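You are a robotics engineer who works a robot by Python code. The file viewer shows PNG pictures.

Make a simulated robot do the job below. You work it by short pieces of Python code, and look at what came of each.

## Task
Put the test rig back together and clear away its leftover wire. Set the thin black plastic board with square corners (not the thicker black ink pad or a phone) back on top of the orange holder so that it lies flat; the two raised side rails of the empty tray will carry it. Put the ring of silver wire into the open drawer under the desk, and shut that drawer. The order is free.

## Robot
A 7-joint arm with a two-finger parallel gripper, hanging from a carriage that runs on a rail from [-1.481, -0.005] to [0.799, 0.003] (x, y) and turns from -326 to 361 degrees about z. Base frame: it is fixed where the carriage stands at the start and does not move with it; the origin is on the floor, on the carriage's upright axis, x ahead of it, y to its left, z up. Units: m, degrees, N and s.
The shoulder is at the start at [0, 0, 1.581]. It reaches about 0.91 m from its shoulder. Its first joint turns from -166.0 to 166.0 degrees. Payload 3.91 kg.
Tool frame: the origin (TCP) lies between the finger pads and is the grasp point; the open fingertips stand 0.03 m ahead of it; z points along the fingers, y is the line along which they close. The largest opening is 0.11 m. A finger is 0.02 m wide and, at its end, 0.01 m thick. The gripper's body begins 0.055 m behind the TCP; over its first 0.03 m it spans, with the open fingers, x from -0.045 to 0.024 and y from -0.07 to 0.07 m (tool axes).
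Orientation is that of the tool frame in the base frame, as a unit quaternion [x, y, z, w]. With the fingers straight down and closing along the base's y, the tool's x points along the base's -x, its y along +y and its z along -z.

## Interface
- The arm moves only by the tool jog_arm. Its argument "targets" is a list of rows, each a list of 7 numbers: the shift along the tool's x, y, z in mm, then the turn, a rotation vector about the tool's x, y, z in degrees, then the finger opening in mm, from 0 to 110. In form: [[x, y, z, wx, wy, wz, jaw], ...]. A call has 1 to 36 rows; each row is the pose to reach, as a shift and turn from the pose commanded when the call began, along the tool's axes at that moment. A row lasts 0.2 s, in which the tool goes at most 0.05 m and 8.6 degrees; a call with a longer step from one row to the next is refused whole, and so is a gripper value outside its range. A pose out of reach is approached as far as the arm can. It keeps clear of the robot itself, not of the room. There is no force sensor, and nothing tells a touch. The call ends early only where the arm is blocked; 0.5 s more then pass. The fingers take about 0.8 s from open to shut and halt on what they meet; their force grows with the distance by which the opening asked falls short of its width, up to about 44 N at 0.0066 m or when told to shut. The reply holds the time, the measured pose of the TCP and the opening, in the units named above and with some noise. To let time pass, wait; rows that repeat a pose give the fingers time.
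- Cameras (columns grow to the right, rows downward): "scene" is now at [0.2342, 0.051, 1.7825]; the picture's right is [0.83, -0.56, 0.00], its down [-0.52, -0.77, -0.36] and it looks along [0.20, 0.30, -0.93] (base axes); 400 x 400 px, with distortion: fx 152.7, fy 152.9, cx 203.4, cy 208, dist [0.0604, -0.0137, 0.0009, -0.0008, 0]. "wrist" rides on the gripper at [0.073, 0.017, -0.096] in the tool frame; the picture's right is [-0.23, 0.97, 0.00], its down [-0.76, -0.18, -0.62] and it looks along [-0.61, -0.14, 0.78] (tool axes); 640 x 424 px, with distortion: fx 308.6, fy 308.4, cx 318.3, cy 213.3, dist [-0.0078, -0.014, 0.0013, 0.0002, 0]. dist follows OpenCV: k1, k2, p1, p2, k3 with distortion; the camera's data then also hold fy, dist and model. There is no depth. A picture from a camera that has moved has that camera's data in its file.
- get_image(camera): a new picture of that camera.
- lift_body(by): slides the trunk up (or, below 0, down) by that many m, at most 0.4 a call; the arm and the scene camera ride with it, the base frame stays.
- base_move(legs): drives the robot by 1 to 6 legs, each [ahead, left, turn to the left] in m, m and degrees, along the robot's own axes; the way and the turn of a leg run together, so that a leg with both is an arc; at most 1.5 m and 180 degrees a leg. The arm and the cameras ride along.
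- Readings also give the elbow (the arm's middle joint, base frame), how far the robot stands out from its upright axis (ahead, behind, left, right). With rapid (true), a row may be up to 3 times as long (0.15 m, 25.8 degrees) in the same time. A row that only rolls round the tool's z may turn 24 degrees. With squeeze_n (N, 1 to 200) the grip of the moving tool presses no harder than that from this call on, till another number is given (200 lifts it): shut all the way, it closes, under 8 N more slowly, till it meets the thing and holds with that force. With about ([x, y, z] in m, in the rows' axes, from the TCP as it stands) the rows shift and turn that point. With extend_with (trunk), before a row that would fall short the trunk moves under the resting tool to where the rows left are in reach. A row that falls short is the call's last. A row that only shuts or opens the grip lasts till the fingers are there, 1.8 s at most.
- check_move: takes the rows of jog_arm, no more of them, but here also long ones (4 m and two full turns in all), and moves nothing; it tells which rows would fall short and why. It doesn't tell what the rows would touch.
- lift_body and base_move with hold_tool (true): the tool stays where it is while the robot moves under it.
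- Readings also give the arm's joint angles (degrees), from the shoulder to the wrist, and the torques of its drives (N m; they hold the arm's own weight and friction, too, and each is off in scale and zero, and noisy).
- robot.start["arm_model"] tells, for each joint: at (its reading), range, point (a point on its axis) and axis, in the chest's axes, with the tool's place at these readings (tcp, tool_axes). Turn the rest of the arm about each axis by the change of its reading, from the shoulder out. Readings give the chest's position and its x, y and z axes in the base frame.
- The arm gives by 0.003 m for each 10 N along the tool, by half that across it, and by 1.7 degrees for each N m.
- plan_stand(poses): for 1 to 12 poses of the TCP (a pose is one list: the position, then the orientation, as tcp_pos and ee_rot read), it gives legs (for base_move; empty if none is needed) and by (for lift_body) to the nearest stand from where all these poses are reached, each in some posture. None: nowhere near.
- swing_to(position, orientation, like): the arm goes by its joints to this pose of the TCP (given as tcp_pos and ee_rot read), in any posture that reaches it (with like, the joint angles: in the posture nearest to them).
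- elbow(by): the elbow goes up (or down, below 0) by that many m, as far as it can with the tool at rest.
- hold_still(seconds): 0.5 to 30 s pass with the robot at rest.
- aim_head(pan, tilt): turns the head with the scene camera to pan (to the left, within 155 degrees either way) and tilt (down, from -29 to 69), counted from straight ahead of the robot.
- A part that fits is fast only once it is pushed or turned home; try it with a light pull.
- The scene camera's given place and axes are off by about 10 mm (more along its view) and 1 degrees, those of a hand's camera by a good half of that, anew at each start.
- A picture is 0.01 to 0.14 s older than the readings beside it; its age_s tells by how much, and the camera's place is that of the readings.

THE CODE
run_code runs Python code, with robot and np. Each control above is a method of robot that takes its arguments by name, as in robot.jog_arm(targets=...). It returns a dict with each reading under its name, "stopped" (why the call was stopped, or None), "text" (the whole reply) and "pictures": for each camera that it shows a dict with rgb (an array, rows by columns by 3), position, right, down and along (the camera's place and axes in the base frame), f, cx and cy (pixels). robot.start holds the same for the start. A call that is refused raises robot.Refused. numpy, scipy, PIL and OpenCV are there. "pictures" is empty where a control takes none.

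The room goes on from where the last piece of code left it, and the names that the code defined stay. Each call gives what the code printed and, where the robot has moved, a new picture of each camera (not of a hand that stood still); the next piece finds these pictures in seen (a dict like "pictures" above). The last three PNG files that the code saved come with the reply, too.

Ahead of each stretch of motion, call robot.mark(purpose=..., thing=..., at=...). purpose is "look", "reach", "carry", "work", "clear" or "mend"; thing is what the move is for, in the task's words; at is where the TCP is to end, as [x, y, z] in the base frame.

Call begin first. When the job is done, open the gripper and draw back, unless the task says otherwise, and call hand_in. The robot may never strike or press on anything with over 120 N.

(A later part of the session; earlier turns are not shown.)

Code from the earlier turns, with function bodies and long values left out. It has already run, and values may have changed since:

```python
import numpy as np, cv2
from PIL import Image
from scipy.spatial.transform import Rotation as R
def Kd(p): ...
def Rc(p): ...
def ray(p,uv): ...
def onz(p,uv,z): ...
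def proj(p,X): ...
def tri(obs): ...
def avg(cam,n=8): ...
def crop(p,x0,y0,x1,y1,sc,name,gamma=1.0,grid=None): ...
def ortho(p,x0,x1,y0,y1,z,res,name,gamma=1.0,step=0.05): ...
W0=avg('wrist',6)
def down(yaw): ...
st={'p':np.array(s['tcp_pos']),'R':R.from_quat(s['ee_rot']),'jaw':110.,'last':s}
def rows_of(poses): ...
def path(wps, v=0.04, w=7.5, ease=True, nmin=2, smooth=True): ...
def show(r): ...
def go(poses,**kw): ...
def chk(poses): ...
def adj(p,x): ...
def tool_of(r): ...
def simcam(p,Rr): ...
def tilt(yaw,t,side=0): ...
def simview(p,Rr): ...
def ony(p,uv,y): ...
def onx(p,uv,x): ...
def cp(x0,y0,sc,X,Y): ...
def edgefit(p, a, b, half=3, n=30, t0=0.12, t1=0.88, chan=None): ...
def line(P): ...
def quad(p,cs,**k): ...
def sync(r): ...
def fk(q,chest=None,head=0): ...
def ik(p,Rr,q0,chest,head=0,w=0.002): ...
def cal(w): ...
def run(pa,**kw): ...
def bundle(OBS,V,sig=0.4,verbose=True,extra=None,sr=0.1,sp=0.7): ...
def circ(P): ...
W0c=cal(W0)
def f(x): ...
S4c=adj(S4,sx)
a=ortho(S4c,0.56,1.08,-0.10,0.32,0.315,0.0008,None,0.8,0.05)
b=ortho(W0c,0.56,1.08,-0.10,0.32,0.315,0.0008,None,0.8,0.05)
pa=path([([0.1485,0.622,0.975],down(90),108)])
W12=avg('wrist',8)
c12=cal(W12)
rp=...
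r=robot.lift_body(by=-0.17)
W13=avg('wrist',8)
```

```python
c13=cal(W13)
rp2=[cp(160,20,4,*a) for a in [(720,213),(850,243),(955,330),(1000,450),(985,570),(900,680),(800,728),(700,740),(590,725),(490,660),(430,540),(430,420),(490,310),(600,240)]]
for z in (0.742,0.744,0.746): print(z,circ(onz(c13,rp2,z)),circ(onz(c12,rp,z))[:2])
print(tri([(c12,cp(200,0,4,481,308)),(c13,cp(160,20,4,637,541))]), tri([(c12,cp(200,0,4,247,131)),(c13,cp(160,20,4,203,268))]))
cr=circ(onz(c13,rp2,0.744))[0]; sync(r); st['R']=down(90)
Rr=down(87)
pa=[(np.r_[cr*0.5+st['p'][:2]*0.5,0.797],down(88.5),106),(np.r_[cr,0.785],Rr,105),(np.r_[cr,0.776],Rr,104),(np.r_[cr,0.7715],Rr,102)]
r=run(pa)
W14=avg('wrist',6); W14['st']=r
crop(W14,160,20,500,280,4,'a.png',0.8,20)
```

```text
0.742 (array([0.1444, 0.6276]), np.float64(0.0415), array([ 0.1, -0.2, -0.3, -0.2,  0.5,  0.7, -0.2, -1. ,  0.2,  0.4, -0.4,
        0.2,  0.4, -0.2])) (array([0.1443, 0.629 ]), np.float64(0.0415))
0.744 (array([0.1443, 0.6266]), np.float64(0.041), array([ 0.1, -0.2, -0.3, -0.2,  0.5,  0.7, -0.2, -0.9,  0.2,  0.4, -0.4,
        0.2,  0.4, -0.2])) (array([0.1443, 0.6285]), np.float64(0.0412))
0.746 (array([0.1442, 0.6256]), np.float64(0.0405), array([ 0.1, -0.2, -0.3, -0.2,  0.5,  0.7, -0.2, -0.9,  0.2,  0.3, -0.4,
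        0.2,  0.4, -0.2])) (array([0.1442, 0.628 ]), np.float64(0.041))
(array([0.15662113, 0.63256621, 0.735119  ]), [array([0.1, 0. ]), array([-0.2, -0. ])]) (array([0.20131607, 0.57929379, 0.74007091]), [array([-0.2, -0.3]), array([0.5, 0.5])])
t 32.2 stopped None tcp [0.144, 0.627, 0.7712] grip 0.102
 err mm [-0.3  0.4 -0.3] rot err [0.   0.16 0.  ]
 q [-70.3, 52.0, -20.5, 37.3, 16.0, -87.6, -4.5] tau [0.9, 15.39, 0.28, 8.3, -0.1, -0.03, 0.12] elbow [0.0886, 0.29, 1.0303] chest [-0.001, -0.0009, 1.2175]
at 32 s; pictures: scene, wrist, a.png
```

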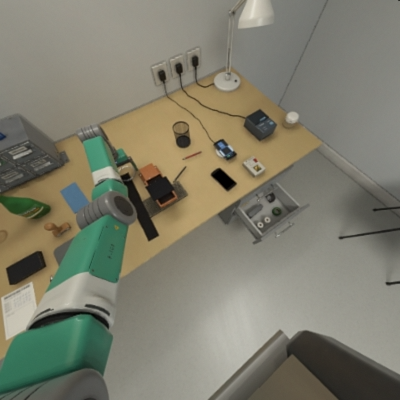

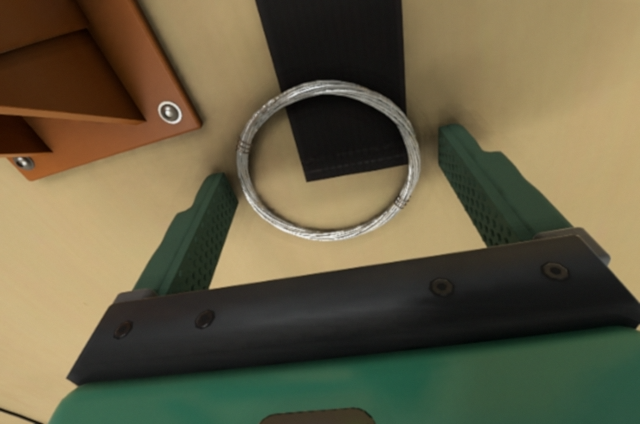

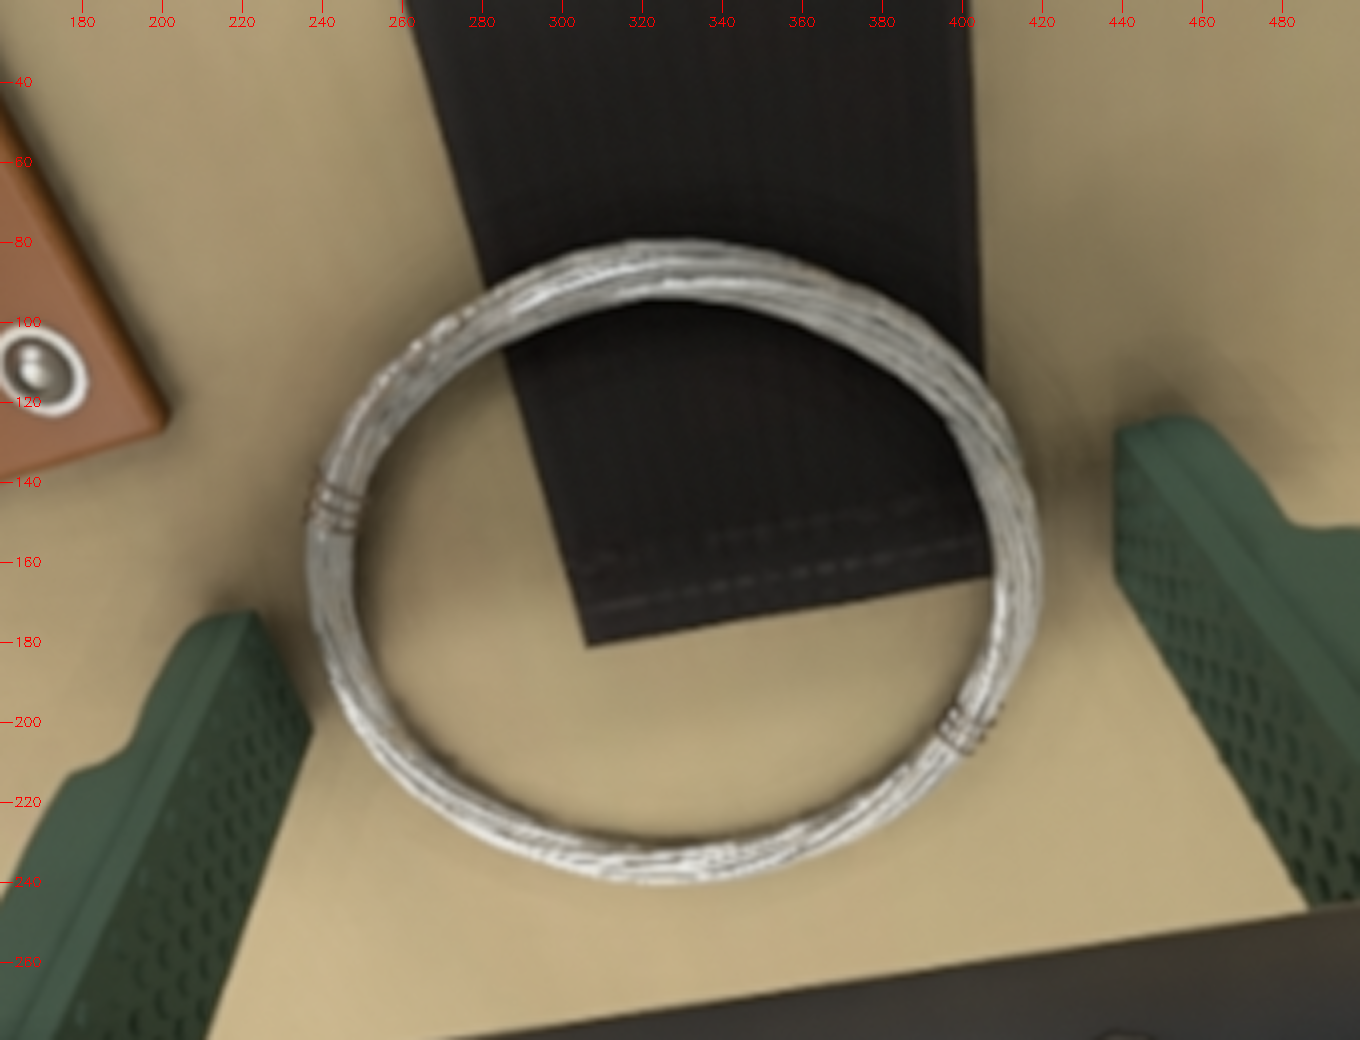

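```python
c14=cal(W14)
rp3=[cp(160,20,4,*a) for a in [(670,268),(830,300),(960,400),(1015,540),(1000,660),(920,770),(800,835),(660,862),(520,835),(400,755),(335,620),(340,490),(420,375),(540,295)]]
for z in (0.741,0.743): print(z,circ(onz(c14,rp3,z)))
cr=circ(onz(c14,rp3,0.7425))[0]; print(cr)
tz=np.r_[cr,0.7692]
pa=[(tz,Rr,97),(tz,Rr,91),(tz,Rr,0)]
r=run(pa,squeeze_n=15)
W15=avg('wrist',6); W15['st']=r
crop(W15,160,20,500,280,4,'a.png',0.8,20)
```

```text
0.741 (array([0.1443, 0.6269]), np.float64(0.041), array([-0. , -0.1,  0. ,  0.1,  0.6,  0.2, -0.9, -0.3,  0.1,  0.6,  0. ,
        0.3, -0.5, -0.2]))
0.743 (array([0.144 , 0.6257]), np.float64(0.0404), array([-0. , -0.1,  0. ,  0.1,  0.6,  0.2, -0.9, -0.3,  0.1,  0.6,  0. ,
        0.3, -0.5, -0.2]))
[0.1441 0.626 ]
t 33.9 stopped None tcp [0.1431, 0.6275, 0.7698] grip 0.0874
 err mm [-1.   1.5  0.6] rot err [0.   0.16 0.  ]
 q [-70.3, 51.9, -20.5, 37.2, 16.0, -87.4, -4.5] tau [0.07, 14.71, 0.5, 6.96, 0.05, 0.34, 0.07] elbow [0.0916, 0.2873, 1.0266] chest [-0.001, -0.0009, 1.2175]
at 34 s; pictures: scene, wrist, a.png
```

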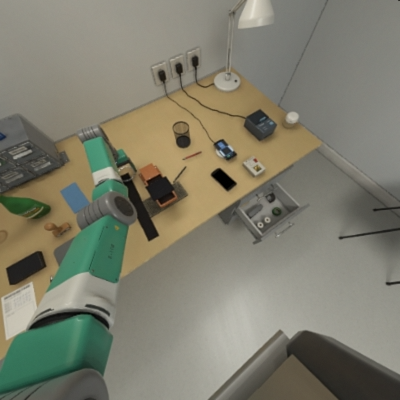

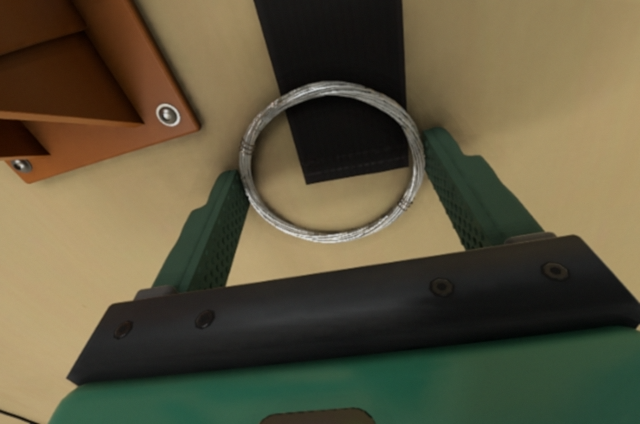

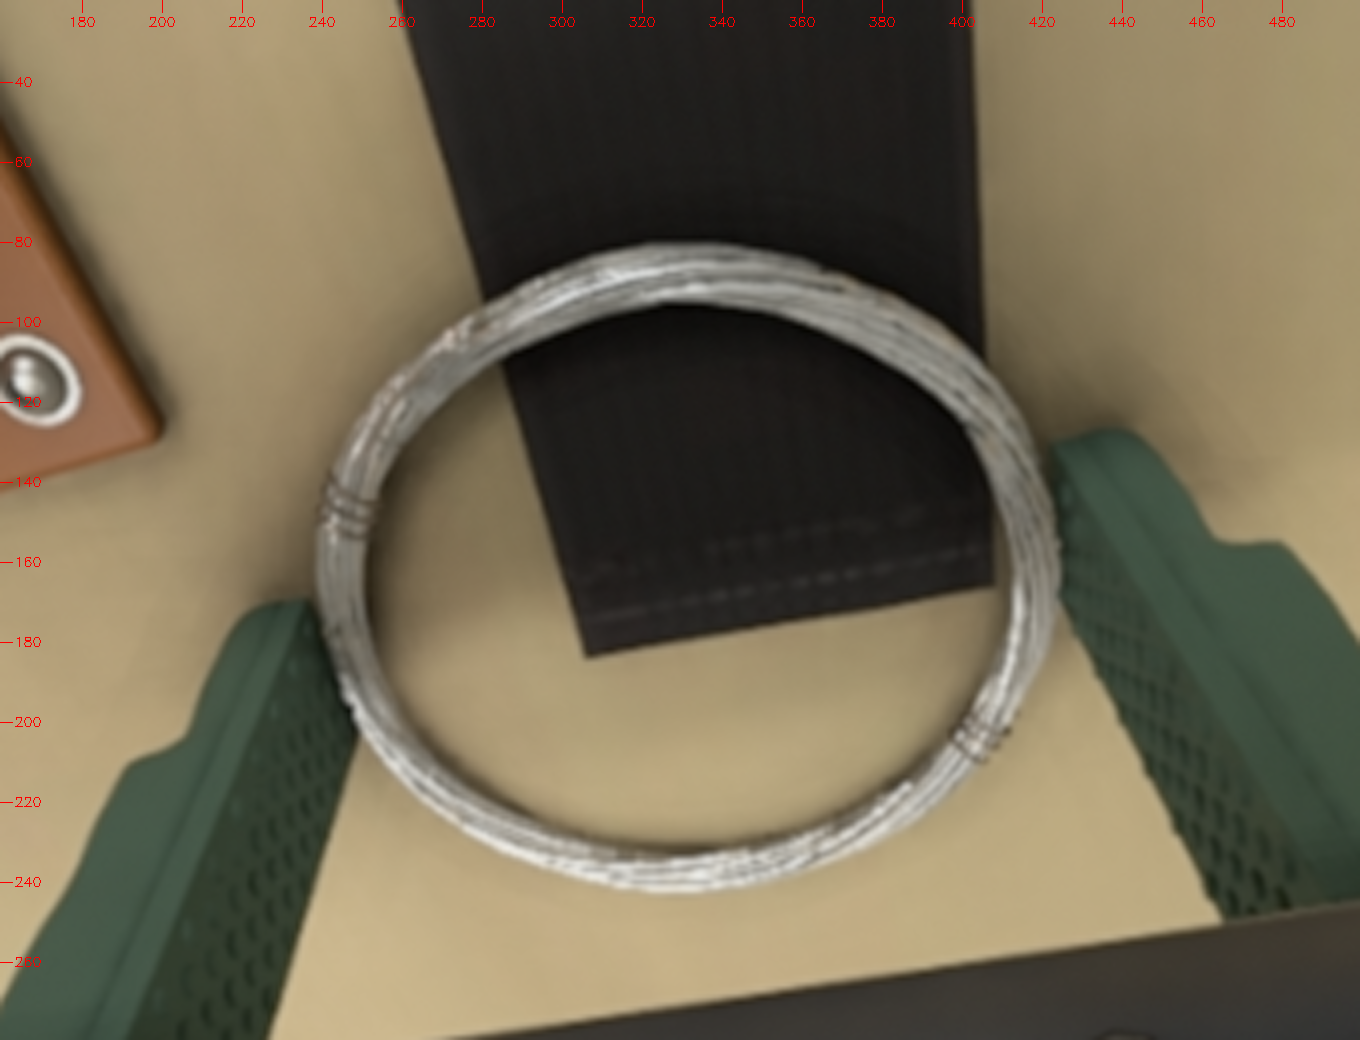

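```python
robot.mark(purpose='carry',thing='ring of silver wire',at=[0.85,0.11,0.35])
pa=[(tz+[0,0,0.005],Rr,0),(tz+[0,0,0.018],Rr,0),(tz+[0,-0.001,0.04],Rr,0),(tz+[0,-0.003,0.065],Rr,0),(tz+[0,-0.005,0.08],Rr,0)]
r=run(pa)
W16=avg('wrist',4); W16['st']=r
def lean(yaw,deg,az): # fingers lean by deg toward azimuth az
    a=np.radians(az); return R.from_rotvec(np.array([np.sin(a),-np.cos(a),0])*deg,degrees=True)*down(yaw)
print(lean(90,20,90).apply([0,0,1]))
pa=path([([0.16,0.585,0.91],lean(88,8,75),0),([0.235,0.40,0.925],lean(90,22,60),0),([0.32,0.17,0.87],lean(90,24,30),0),([0.345,0.085,0.77],lean(90,10,15),0),([0.35,0.085,0.66],down(90),0)],v=0.04)
print(len(pa)); chk(pa)
q=np.array(r['joint angles']); ch=np.array(r['chest position'])
for p,Q,j in pa:
    q,e=ik(p,Q,q,ch); print(p.round(3),q.round(0),round(e,3),fk(q,ch)[2][3].round(3))
```

```text
t 35.3 stopped None tcp [0.1474, 0.6196, 0.851] grip 0.0874
 err mm [ 3.3 -1.4  1.8] rot err [0.08 0.08 0.  ]
 q [-67.5, 50.4, -20.4, 53.9, 15.9, -101.9, -2.9] tau [0.22, 15.7, 0.78, 8.3, 0.06, 0.12, 0.06] elbow [0.1028, 0.2797, 1.0195] chest [-0.001, -0.001, 1.2175]
[ 0.          0.34202014 -0.93969262]
22
every row is in reach
[0.147 0.615 0.866] [ -66.   49.  -20.   60.   16. -104.   -3.] 0.0 [0.104 0.271 1.01 ]
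[0.153 0.6   0.896] [ -64.   46.  -21.   71.   15. -109.   -3.] 0.0 [0.11  0.255 0.994]
[0.163 0.578 0.912] [ -61.   41.  -21.   81.   14. -111.   -4.] 0.0 [0.115 0.234 0.974]
[0.176 0.548 0.917] [ -57.   37.  -22.   91.   12. -113.   -6.] 0.0 [0.118 0.209 0.953]
[0.19  0.513 0.92 ] [ -52.   32.  -24.  100.   11. -115.   -9.] 0.0 [0.12  0.18  0.934]
[0.206 0.475 0.923] [ -38.   29.  -36.  108.   15. -115.   -8.] 0.002 [0.142 0.14  0.922]
[0.221 0.436 0.925] [ -29.   25.  -41.  116.   15. -115.  -11.] 0.001 [0.142 0.105 0.907]
[0.235 0.399 0.925] [ -23.   20.  -42.  123.   12. -115.  -18.] 0.0 [0.123 0.078 0.892]
[0.249 0.363 0.923] [  -5.   21.  -58.  127.   15. -115.  -17.] 0.002 [0.14  0.043 0.892]
[0.263 0.326 0.919] [   9.   20.  -67.  131.   16. -115.  -20.] 0.001 [0.137 0.012 0.888]
[0.277 0.29  0.911] [  21.   16.  -73.  133.   13. -115.  -28.] 0.0 [ 0.111 -0.006  0.878]
[0.291 0.253 0.902] [  33.    7.  -76.  136.    5. -115.  -42.] 0.001 [0.06  0.003 0.865]
[0.303 0.219 0.89 ] [  33.   -5.  -67.  137.   -3. -112.  -59.] 0.001 [0.006 0.036 0.862]
[0.314 0.187 0.878] [  33.  -10.  -59.  138.   -6. -109.  -69.] 0.0 [-0.021  0.051  0.864]
[0.324 0.158 0.863] [  34.  -12.  -54.  137.   -6. -107.  -75.] 0.0 [-0.028  0.055  0.865]
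[0.332 0.126 0.839] [  36.  -12.  -51.  133.   -5. -108.  -80.] 0.0 [-0.024  0.052  0.865]
[0.34  0.098 0.807] [  38.  -12.  -47.  129.   -5. -107.  -84.] 0.0 [-0.022  0.05   0.864]
[0.345 0.085 0.773] [  38.  -11.  -46.  123.   -7. -105.  -85.] 0.0 [-0.018  0.046  0.863]
[0.347 0.085 0.739] [  38.  -10.  -47.  116.   -6. -103.  -84.] 0.0 [-0.012  0.042  0.863]
[0.349 0.085 0.701] [  38.   -8.  -47.  109.   -6. -100.  -83.] 0.0 [-0.003  0.036  0.862]
[0.35  0.085 0.673] [ 38.  -6. -48. 103.  -5. -98. -82.] 0.0 [0.005 0.03  0.861]
[0.35  0.085 0.66 ] [ 38.  -6. -48. 101.  -4. -97. -81.] 0.0 [0.008 0.027 0.861]
at 35 s; pictures: scene, wrist
```

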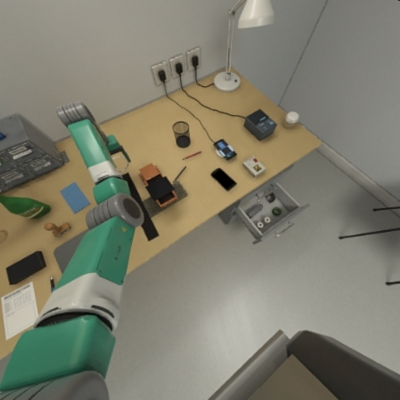

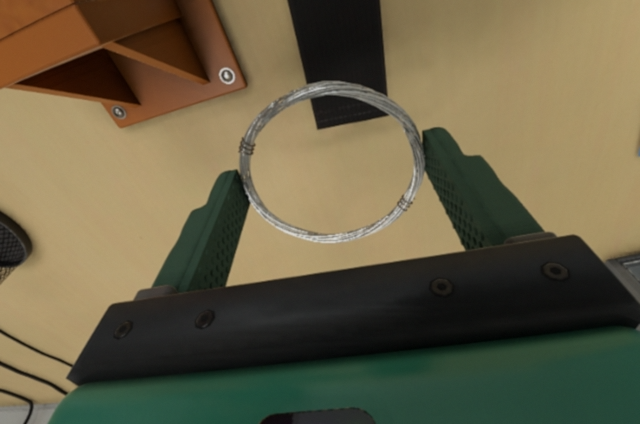

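```python
pa=path([([0.16,0.585,0.91],lean(88,10,75),0),([0.235,0.40,0.925],lean(90,29,60),0),([0.32,0.17,0.865],lean(90,25,32),0),([0.345,0.08,0.77],lean(90,10,15),0),([0.35,0.075,0.68],down(90),0)],v=0.04)
r=run(pa)
if r is not None and not r['stopped']:
    print(r['text'])
    Wx=avg('wrist',2); Sx=avg('scene',10)
    crop(Sx,110,130,320,270,6,'a.png',0.8,10)
```

```text
t 40.0 stopped None tcp [0.3479, 0.0751, 0.6805] grip 0.0874
 err mm [-2.1  0.1  0.5] rot err [-0.08  0.24  0.16]
 q [-13.2, -4.1, 1.0, 104.3, 0.0, -100.3, -77.8] tau [0.5, 5.3, -0.8, 8.81, -0.1, 0.1, 0.15] elbow [0.0111, 0.0009, 0.8613] chest [-0.0011, -0.0009, 1.2175]
time_s: 40.0
tcp_pos: [0.3479, 0.0751, 0.6805]
ee_rot: [0.708, -0.706, -0.001, 0.002]
grip_width: 0.0874
joint angles: [-13.2, -4.1, 1.0, 104.3, 0.0, -100.3, -77.8]
joint torques: [0.5, 5.3, -0.8, 8.81, -0.1, 0.1, 0.15]
elbow: [0.0111, 0.0009, 0.8613]
joints allow a turn about the tool's z of: [250.0, -90.0]
trunk travel left (down, up): [-0.14, 0.44]
robot x, y, heading: [-0.0004, -0.0006, 0.0]
stands out: [0.408, 0.094, 0.121, 0.094]
chest position: [-0.0011, -0.0009, 1.2175]
chest axes: [[1.0, 0.0, -0.0001], [0.0, 1.0, 0.0], [0.0001, 0.0, 1.0]]
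head pan, tilt: [56.2, 68.8]
at 40 s; pictures: scene, wrist, a.png
```

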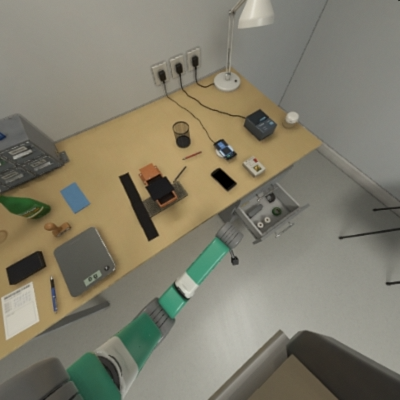

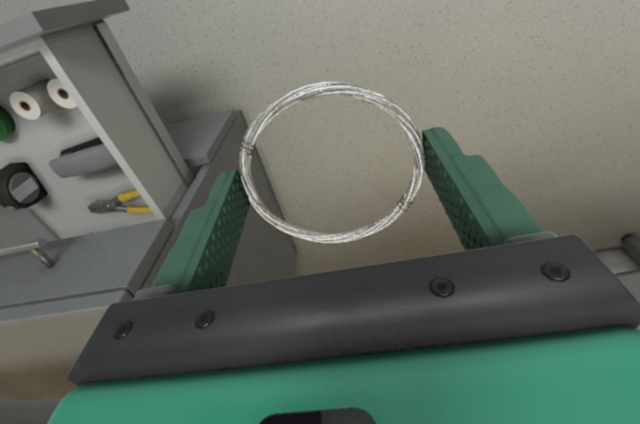

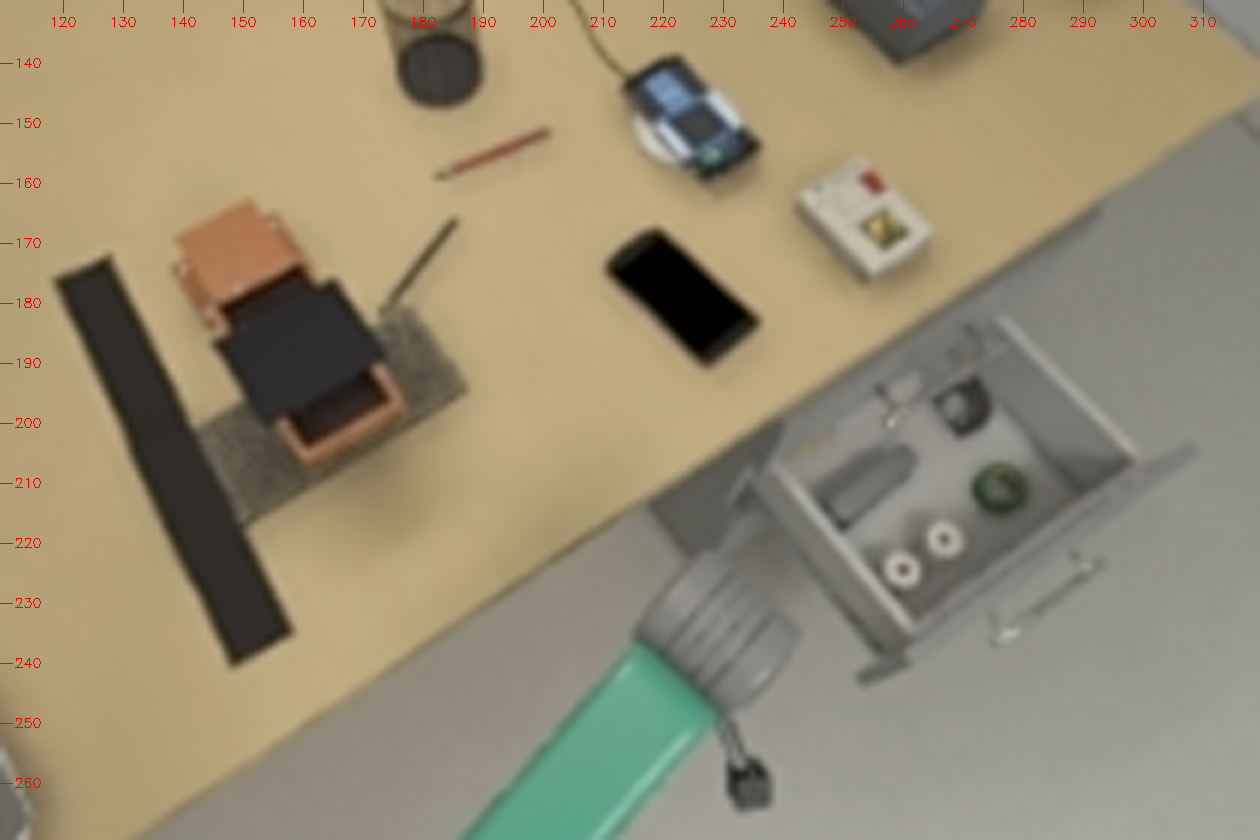

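```python
W17=avg('wrist',6); W17['st']=r
r=robot.base_move(legs=[[0.5,0,0]]); print(r['text']); sync(r)
W18=avg('wrist',8); W18['st']=r; S5=avg('scene',10)
crop(W18,0,0,640,424,2,'a.png',0.8,40)
crop(S5,130,160,290,290,8,'b.png',0.8,10)
```

```text
time_s: 43.0
tcp_pos: [0.8411, 0.0763, 0.6802]
ee_rot: [0.707, -0.707, -0.001, 0.002]
grip_width: 0.0874
joint angles: [-13.2, -4.2, 1.0, 104.4, 0.1, -100.4, -77.8]
joint torques: [0.43, 5.5, -0.97, 8.76, -0.13, 0.12, 0.1]
elbow: [0.5057, 0.0023, 0.8586]
trunk travel left (down, up): [-0.141, 0.439]
robot x, y, heading: [0.4944, -0.0023, -0.1]
stands out: [0.407, 0.094, 0.121, 0.094]
chest position: [0.4936, 0.0011, 1.2189]
chest axes: [[1.0, -0.0015, -0.0003], [0.0015, 1.0, 0.0], [0.0003, 0.0, 1.0]]
head pan, tilt: [56.2, 68.8]
at 43 s; pictures: scene, wrist, a.png, b.png
```

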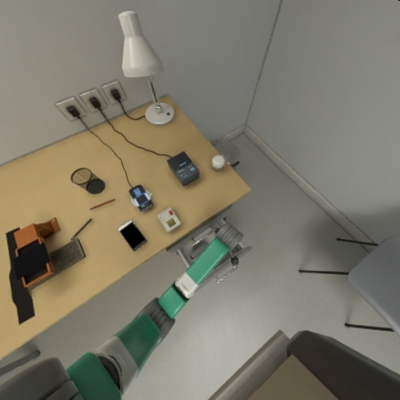

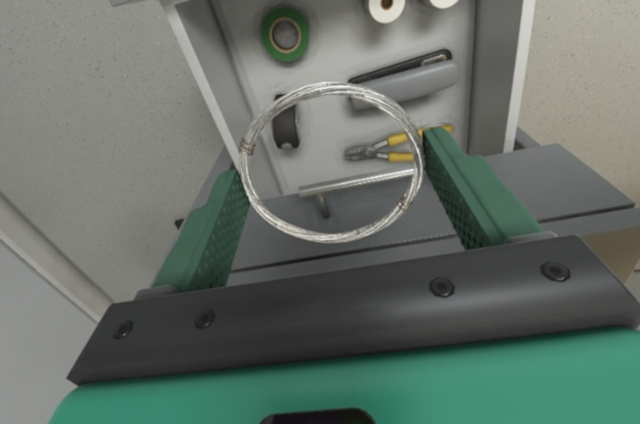

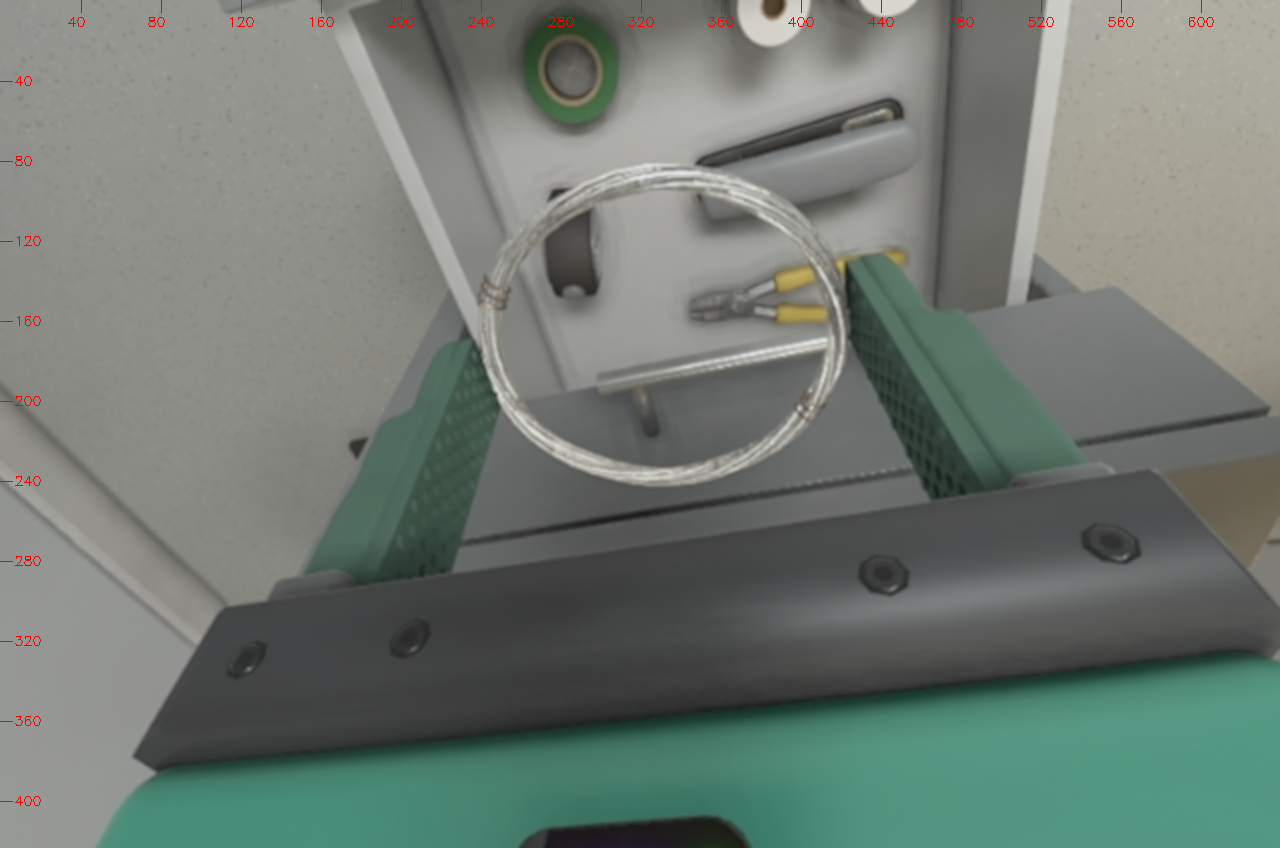

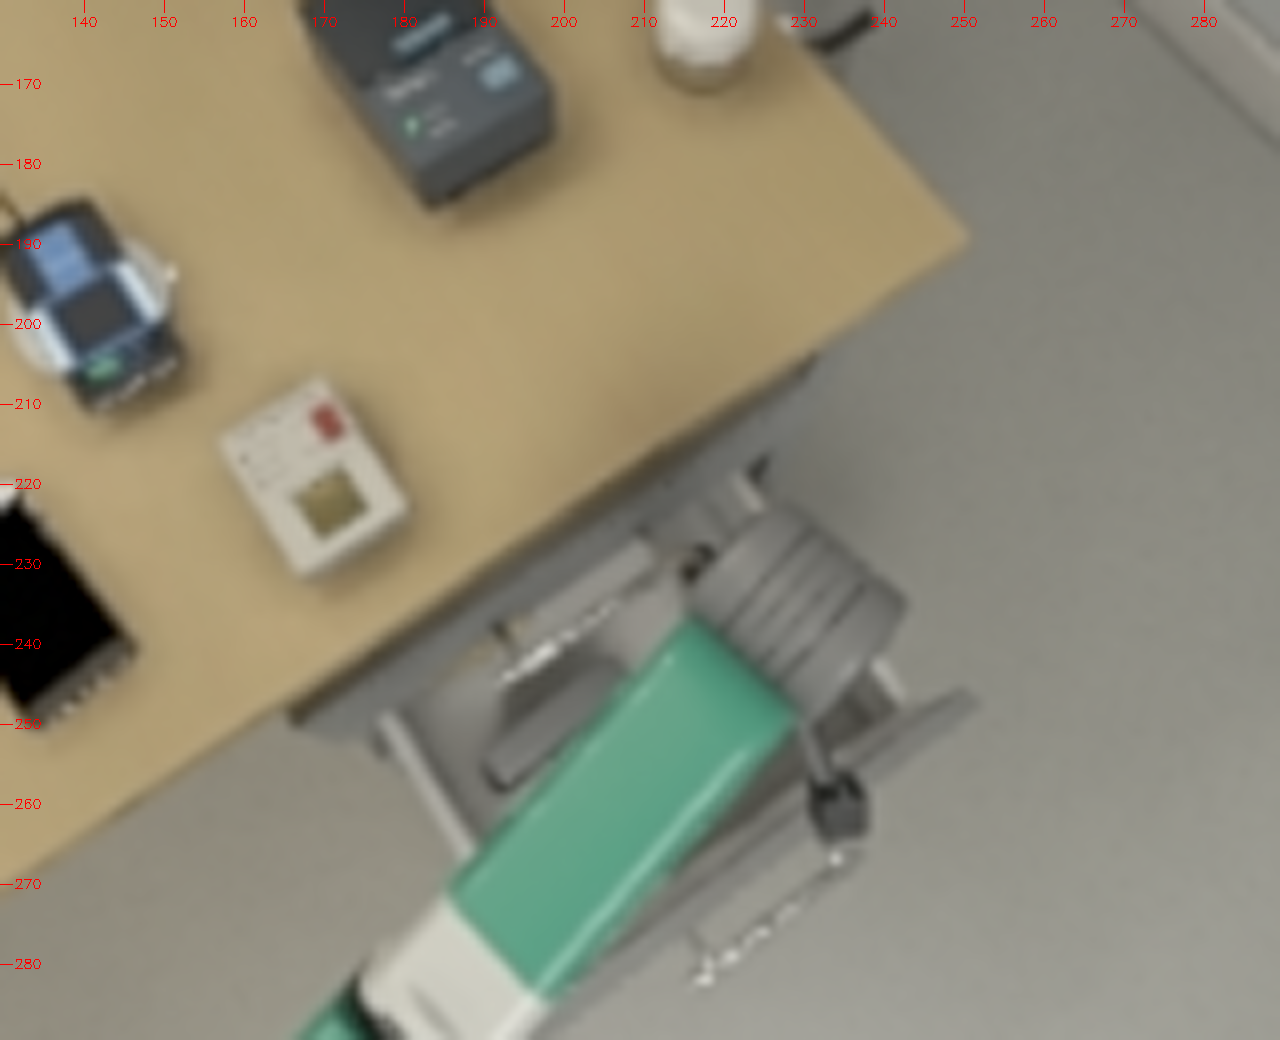

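```python
crop(W17,0,0,260,330,4,'a.png',0.75,20)
crop(W18,100,0,400,230,4,'b.png',0.75,20)
crop(W18,340,0,640,230,4,'c.png',0.75,20)
```

```text
at 43 s; pictures: a.png, b.png, c.png
```

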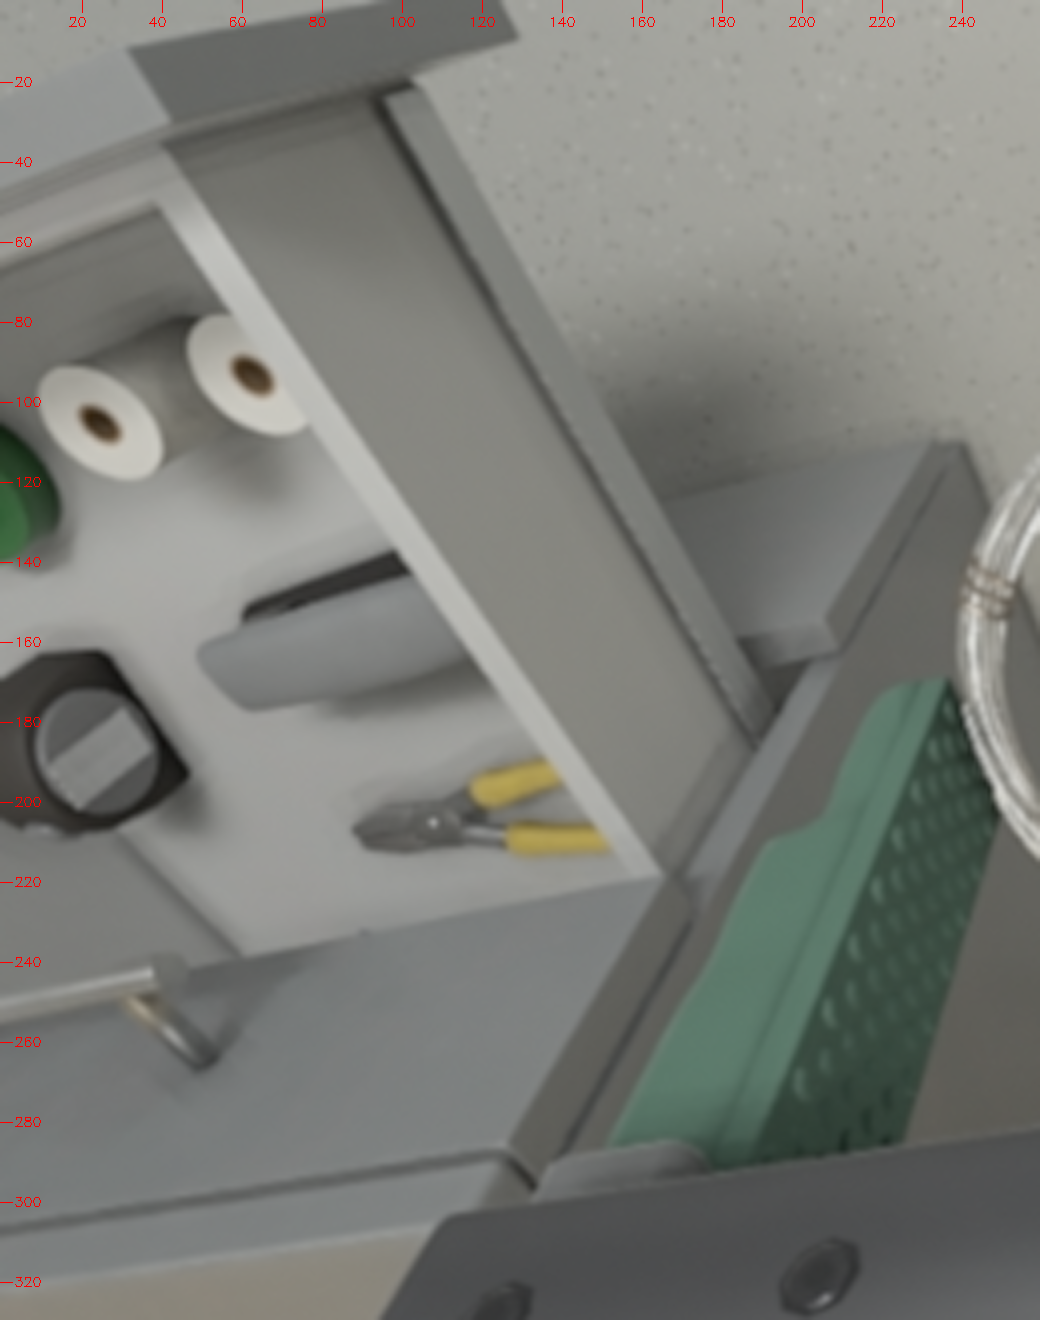

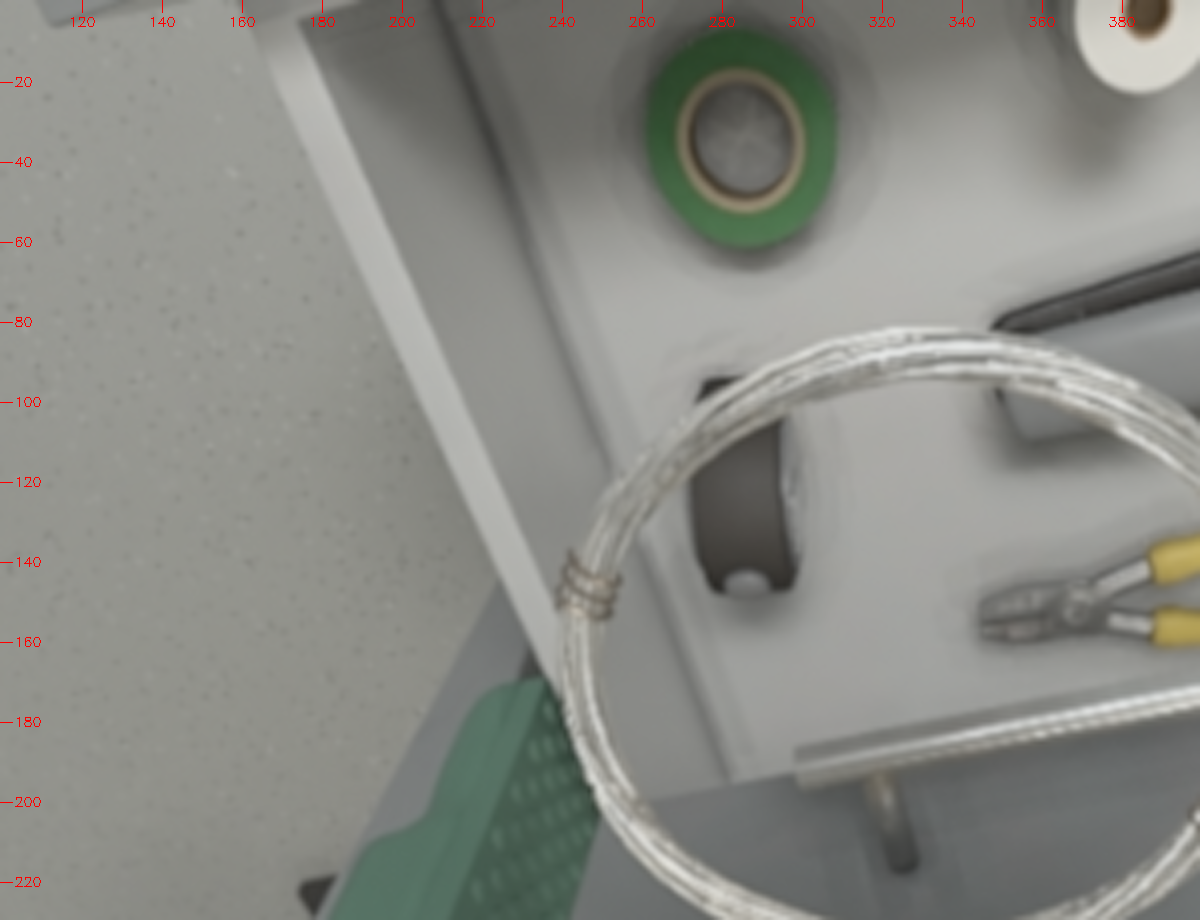

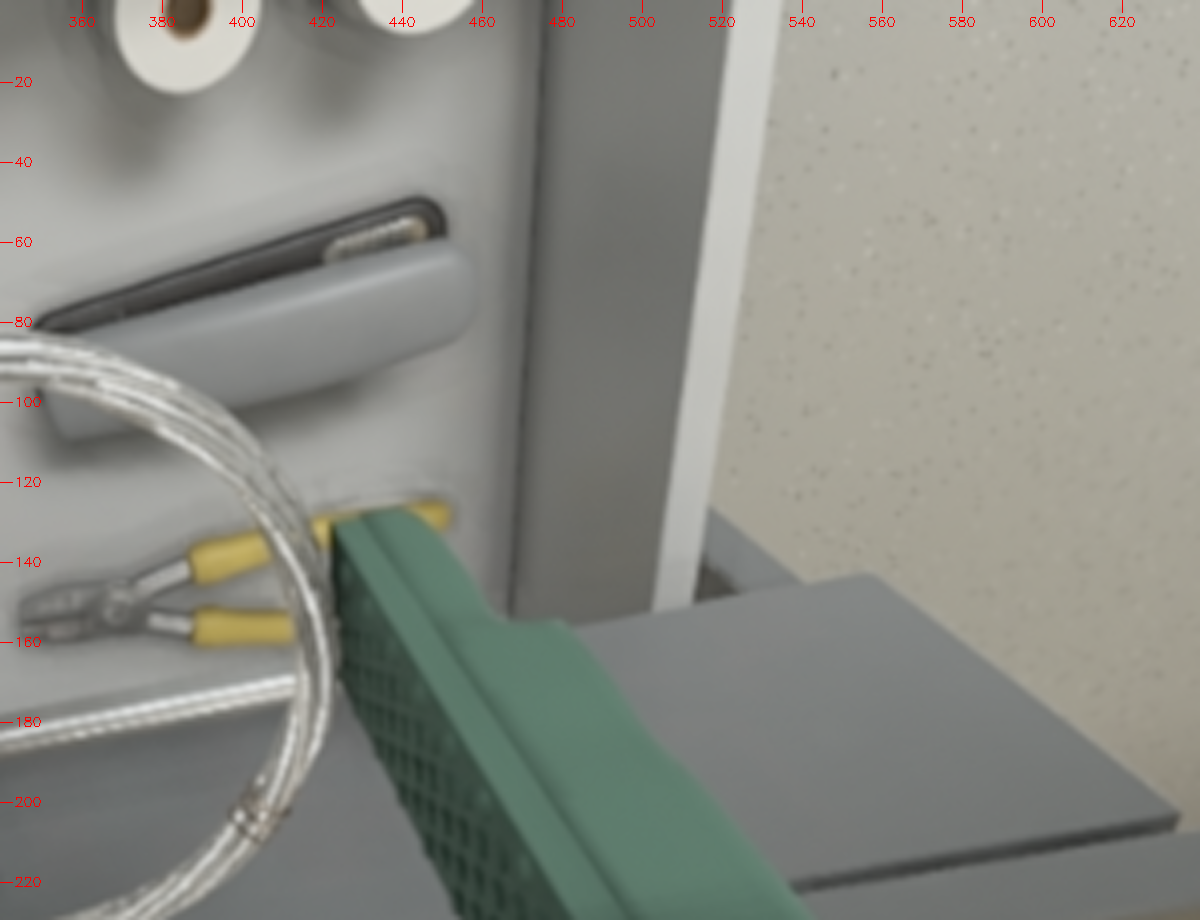

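```python
c17,c18,c0=cal(W17),cal(W18),cal(W0)
A=lambda x,y:(c17,cp(0,0,4,x,y)); Bq=lambda x,y:(c18,cp(100,0,4,x,y)); Cq=lambda x,y:(c18,cp(340,0,4,x,y)); Z=lambda x,y:(c0,cp(350,0,4,x,y))
D={}
for nm,ob in {'spool2':[A(100,424),Cq(186,12),Z(304,438)],'spool1':[A(252,375),Z(302,337)],'tape':[Bq(742,141),Z(308,578)],'pivot':[A(434,824),Cq(119,604),Z(601,402)],
 'pliertip':[A(355,832),Cq(20,617)],'staplerbase':[A(243,610),Cq(33,325)],'upfrontBL':[A(666,877),Cq(873,574),Z(692,118)],'upfrontTL':[A(503,1150),Cq(1180,816),Z(835,162)],
 'uppostL base':[A(203,1055),Z(700,437)],'uphandleL':[A(170,975),Z(634,418)],'frontTLout':[A(129,48),Z(190,230)],'frontTLin':[A(170,121),Z(213,222)],'frontBLin':[A(518,39),Z(152,166)],'wall in':[A(160,207),Z(232,290)],'wallR in':[Bq(297,22),Z(257,765)],'tapem low':[A(190,773),Bq(795,575)]}.items():
    D[nm],e=tri(ob); print(nm,D[nm].round(4),[x.tolist() for x in e])
print('up handle',ony(c18,[cp(100,0,4,797,767),cp(340,0,4,290,686)],0.168))
ortho(c18,0.6,1.05,-0.04,0.32,0.305,0.0004,'a.png',0.8,0.02)
```

```text
spool2 [0.7637 0.0442 0.3649] [[-0.3, 0.4], [-0.6, -0.8], [0.2, -0.5]]
spool1 [0.7017 0.0444 0.3607] [[0.1, 0.4], [-0.2, -0.0]]
tape [0.8875 0.0546 0.3266] [[-0.2, -0.3], [0.2, -0.1]]
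pivot [0.8028 0.2481 0.3205] [[0.1, 0.2], [0.0, 0.4], [-0.5, 0.0]]
pliertip [0.8433 0.2434 0.3208] [[0.1, 0.2], [-0.1, -0.3]]
staplerbase [0.8182 0.1329 0.3133] [[0.2, 0.3], [-0.1, -0.4]]
upfrontBL [0.6008 0.2111 0.4572] [[-1.1, 0.3], [-0.8, 0.1], [0.1, -1.0]]
upfrontTL [0.601  0.2122 0.5713] [[-1.0, 0.4], [-1.0, 1.2], [-0.6, -0.9]]
uppostL base [0.7464 0.2101 0.5106] [[0.2, 0.4], [-0.3, 0.1]]
uphandleL [0.7283 0.1755 0.5107] [[-0.2, -0.3], [0.2, -0.0]]
frontTLout [ 0.6006 -0.0358  0.451 ] [[0.2, 3.7], [-1.4, -0.5]]
frontTLin [ 0.6006 -0.0219  0.4506] [[0.1, 1.0], [-0.4, -0.1]]
frontBLin [ 0.6059 -0.0224  0.2682] [[-0.0, 0.1], [-0.1, -0.0]]
wall in [ 0.6476 -0.0071  0.4149] [[0.1, 0.8], [-0.4, -0.1]]
wallR in [ 0.9716 -0.0078  0.4255] [[-0.9, -0.7], [0.2, -0.2]]
tapem low [0.9141 0.207  0.3092] [[1.2, 3.2], [-0.8, -3.9]]
up handle [[0.88907553 0.168      0.52108568]
 [0.77674852 0.168      0.52354312]]
at 43 s; pictures: a.png
```

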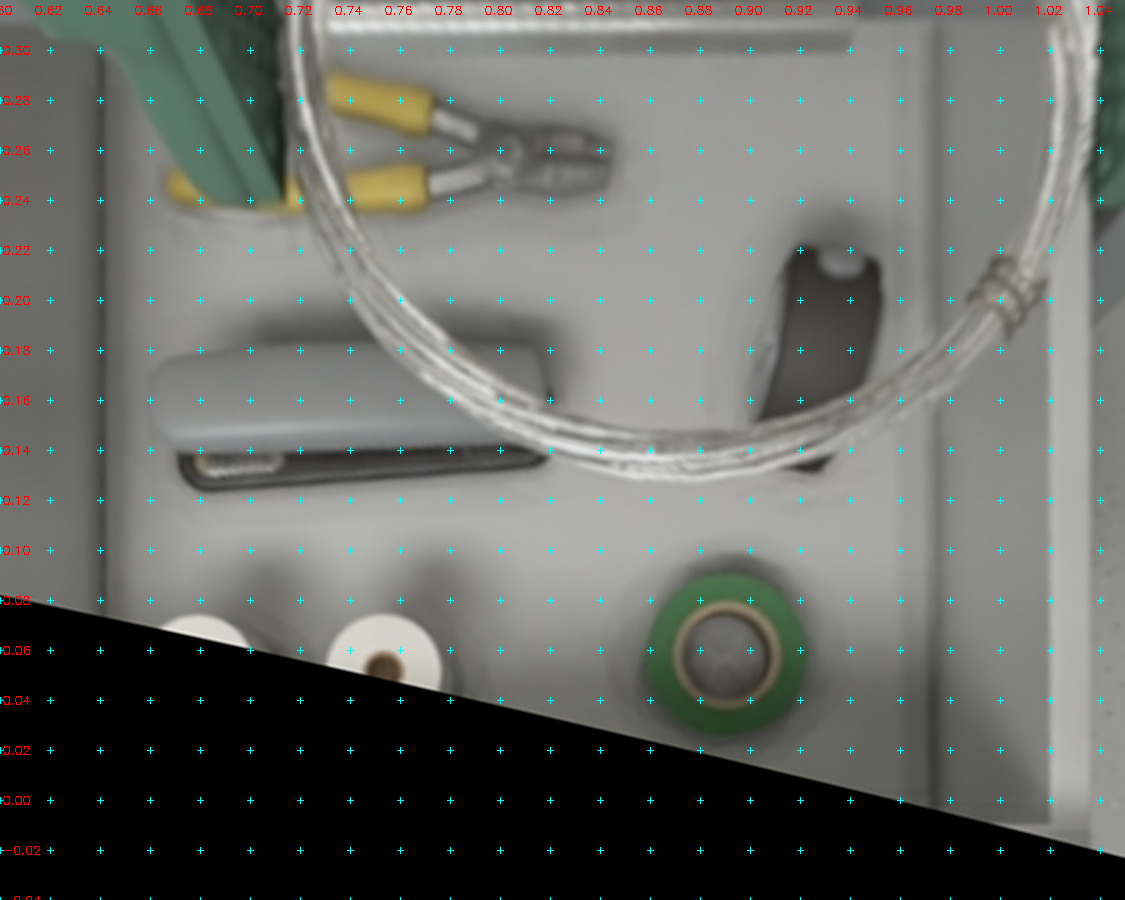

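```python
robot.mark(purpose='carry',thing='ring of silver wire',at=[0.861,0.10,0.353])
r=robot.lift_body(by=-0.135); sync(r); show(r)
W19=avg('wrist',6); W19['st']=r
pa=path([([0.855,0.094,0.47],down(90),0),([0.861,0.10,0.395],down(90),0)],v=0.035)
r=run(pa)
W20=avg('wrist',8); W20['st']=r
crop(W19,0,0,640,424,2,'a.png',0.8,40)
crop(W20,0,0,640,424,2,'b.png',0.8,40)
```

```text
t 45.2 stopped None tcp [0.8431, 0.076, 0.5444] grip 0.0874
 err mm [0. 0. 0.] rot err [0. 0. 0.]
 q [-13.2, -4.2, 0.9, 104.5, 0.1, -100.3, -77.8] tau [0.64, 5.96, -1.05, 8.33, -0.07, 0.13, 0.1] elbow [0.5068, 0.0036, 0.7265] chest [0.4951, 0.0019, 1.0828]
t 47.1 stopped None tcp [0.8595, 0.1008, 0.3961] grip 0.0874
 err mm [-1.5  0.8  1.1] rot err [0.   0.16 0.  ]
 q [-14.3, 3.3, -0.9, 71.0, 0.0, -74.5, -74.9] tau [0.37, 7.29, -1.02, 7.76, -0.08, 0.11, 0.12] elbow [0.5501, 0.0148, 0.7333] chest [0.4949, 0.0019, 1.0828]
at 47 s; pictures: scene, wrist, a.png, b.png
```

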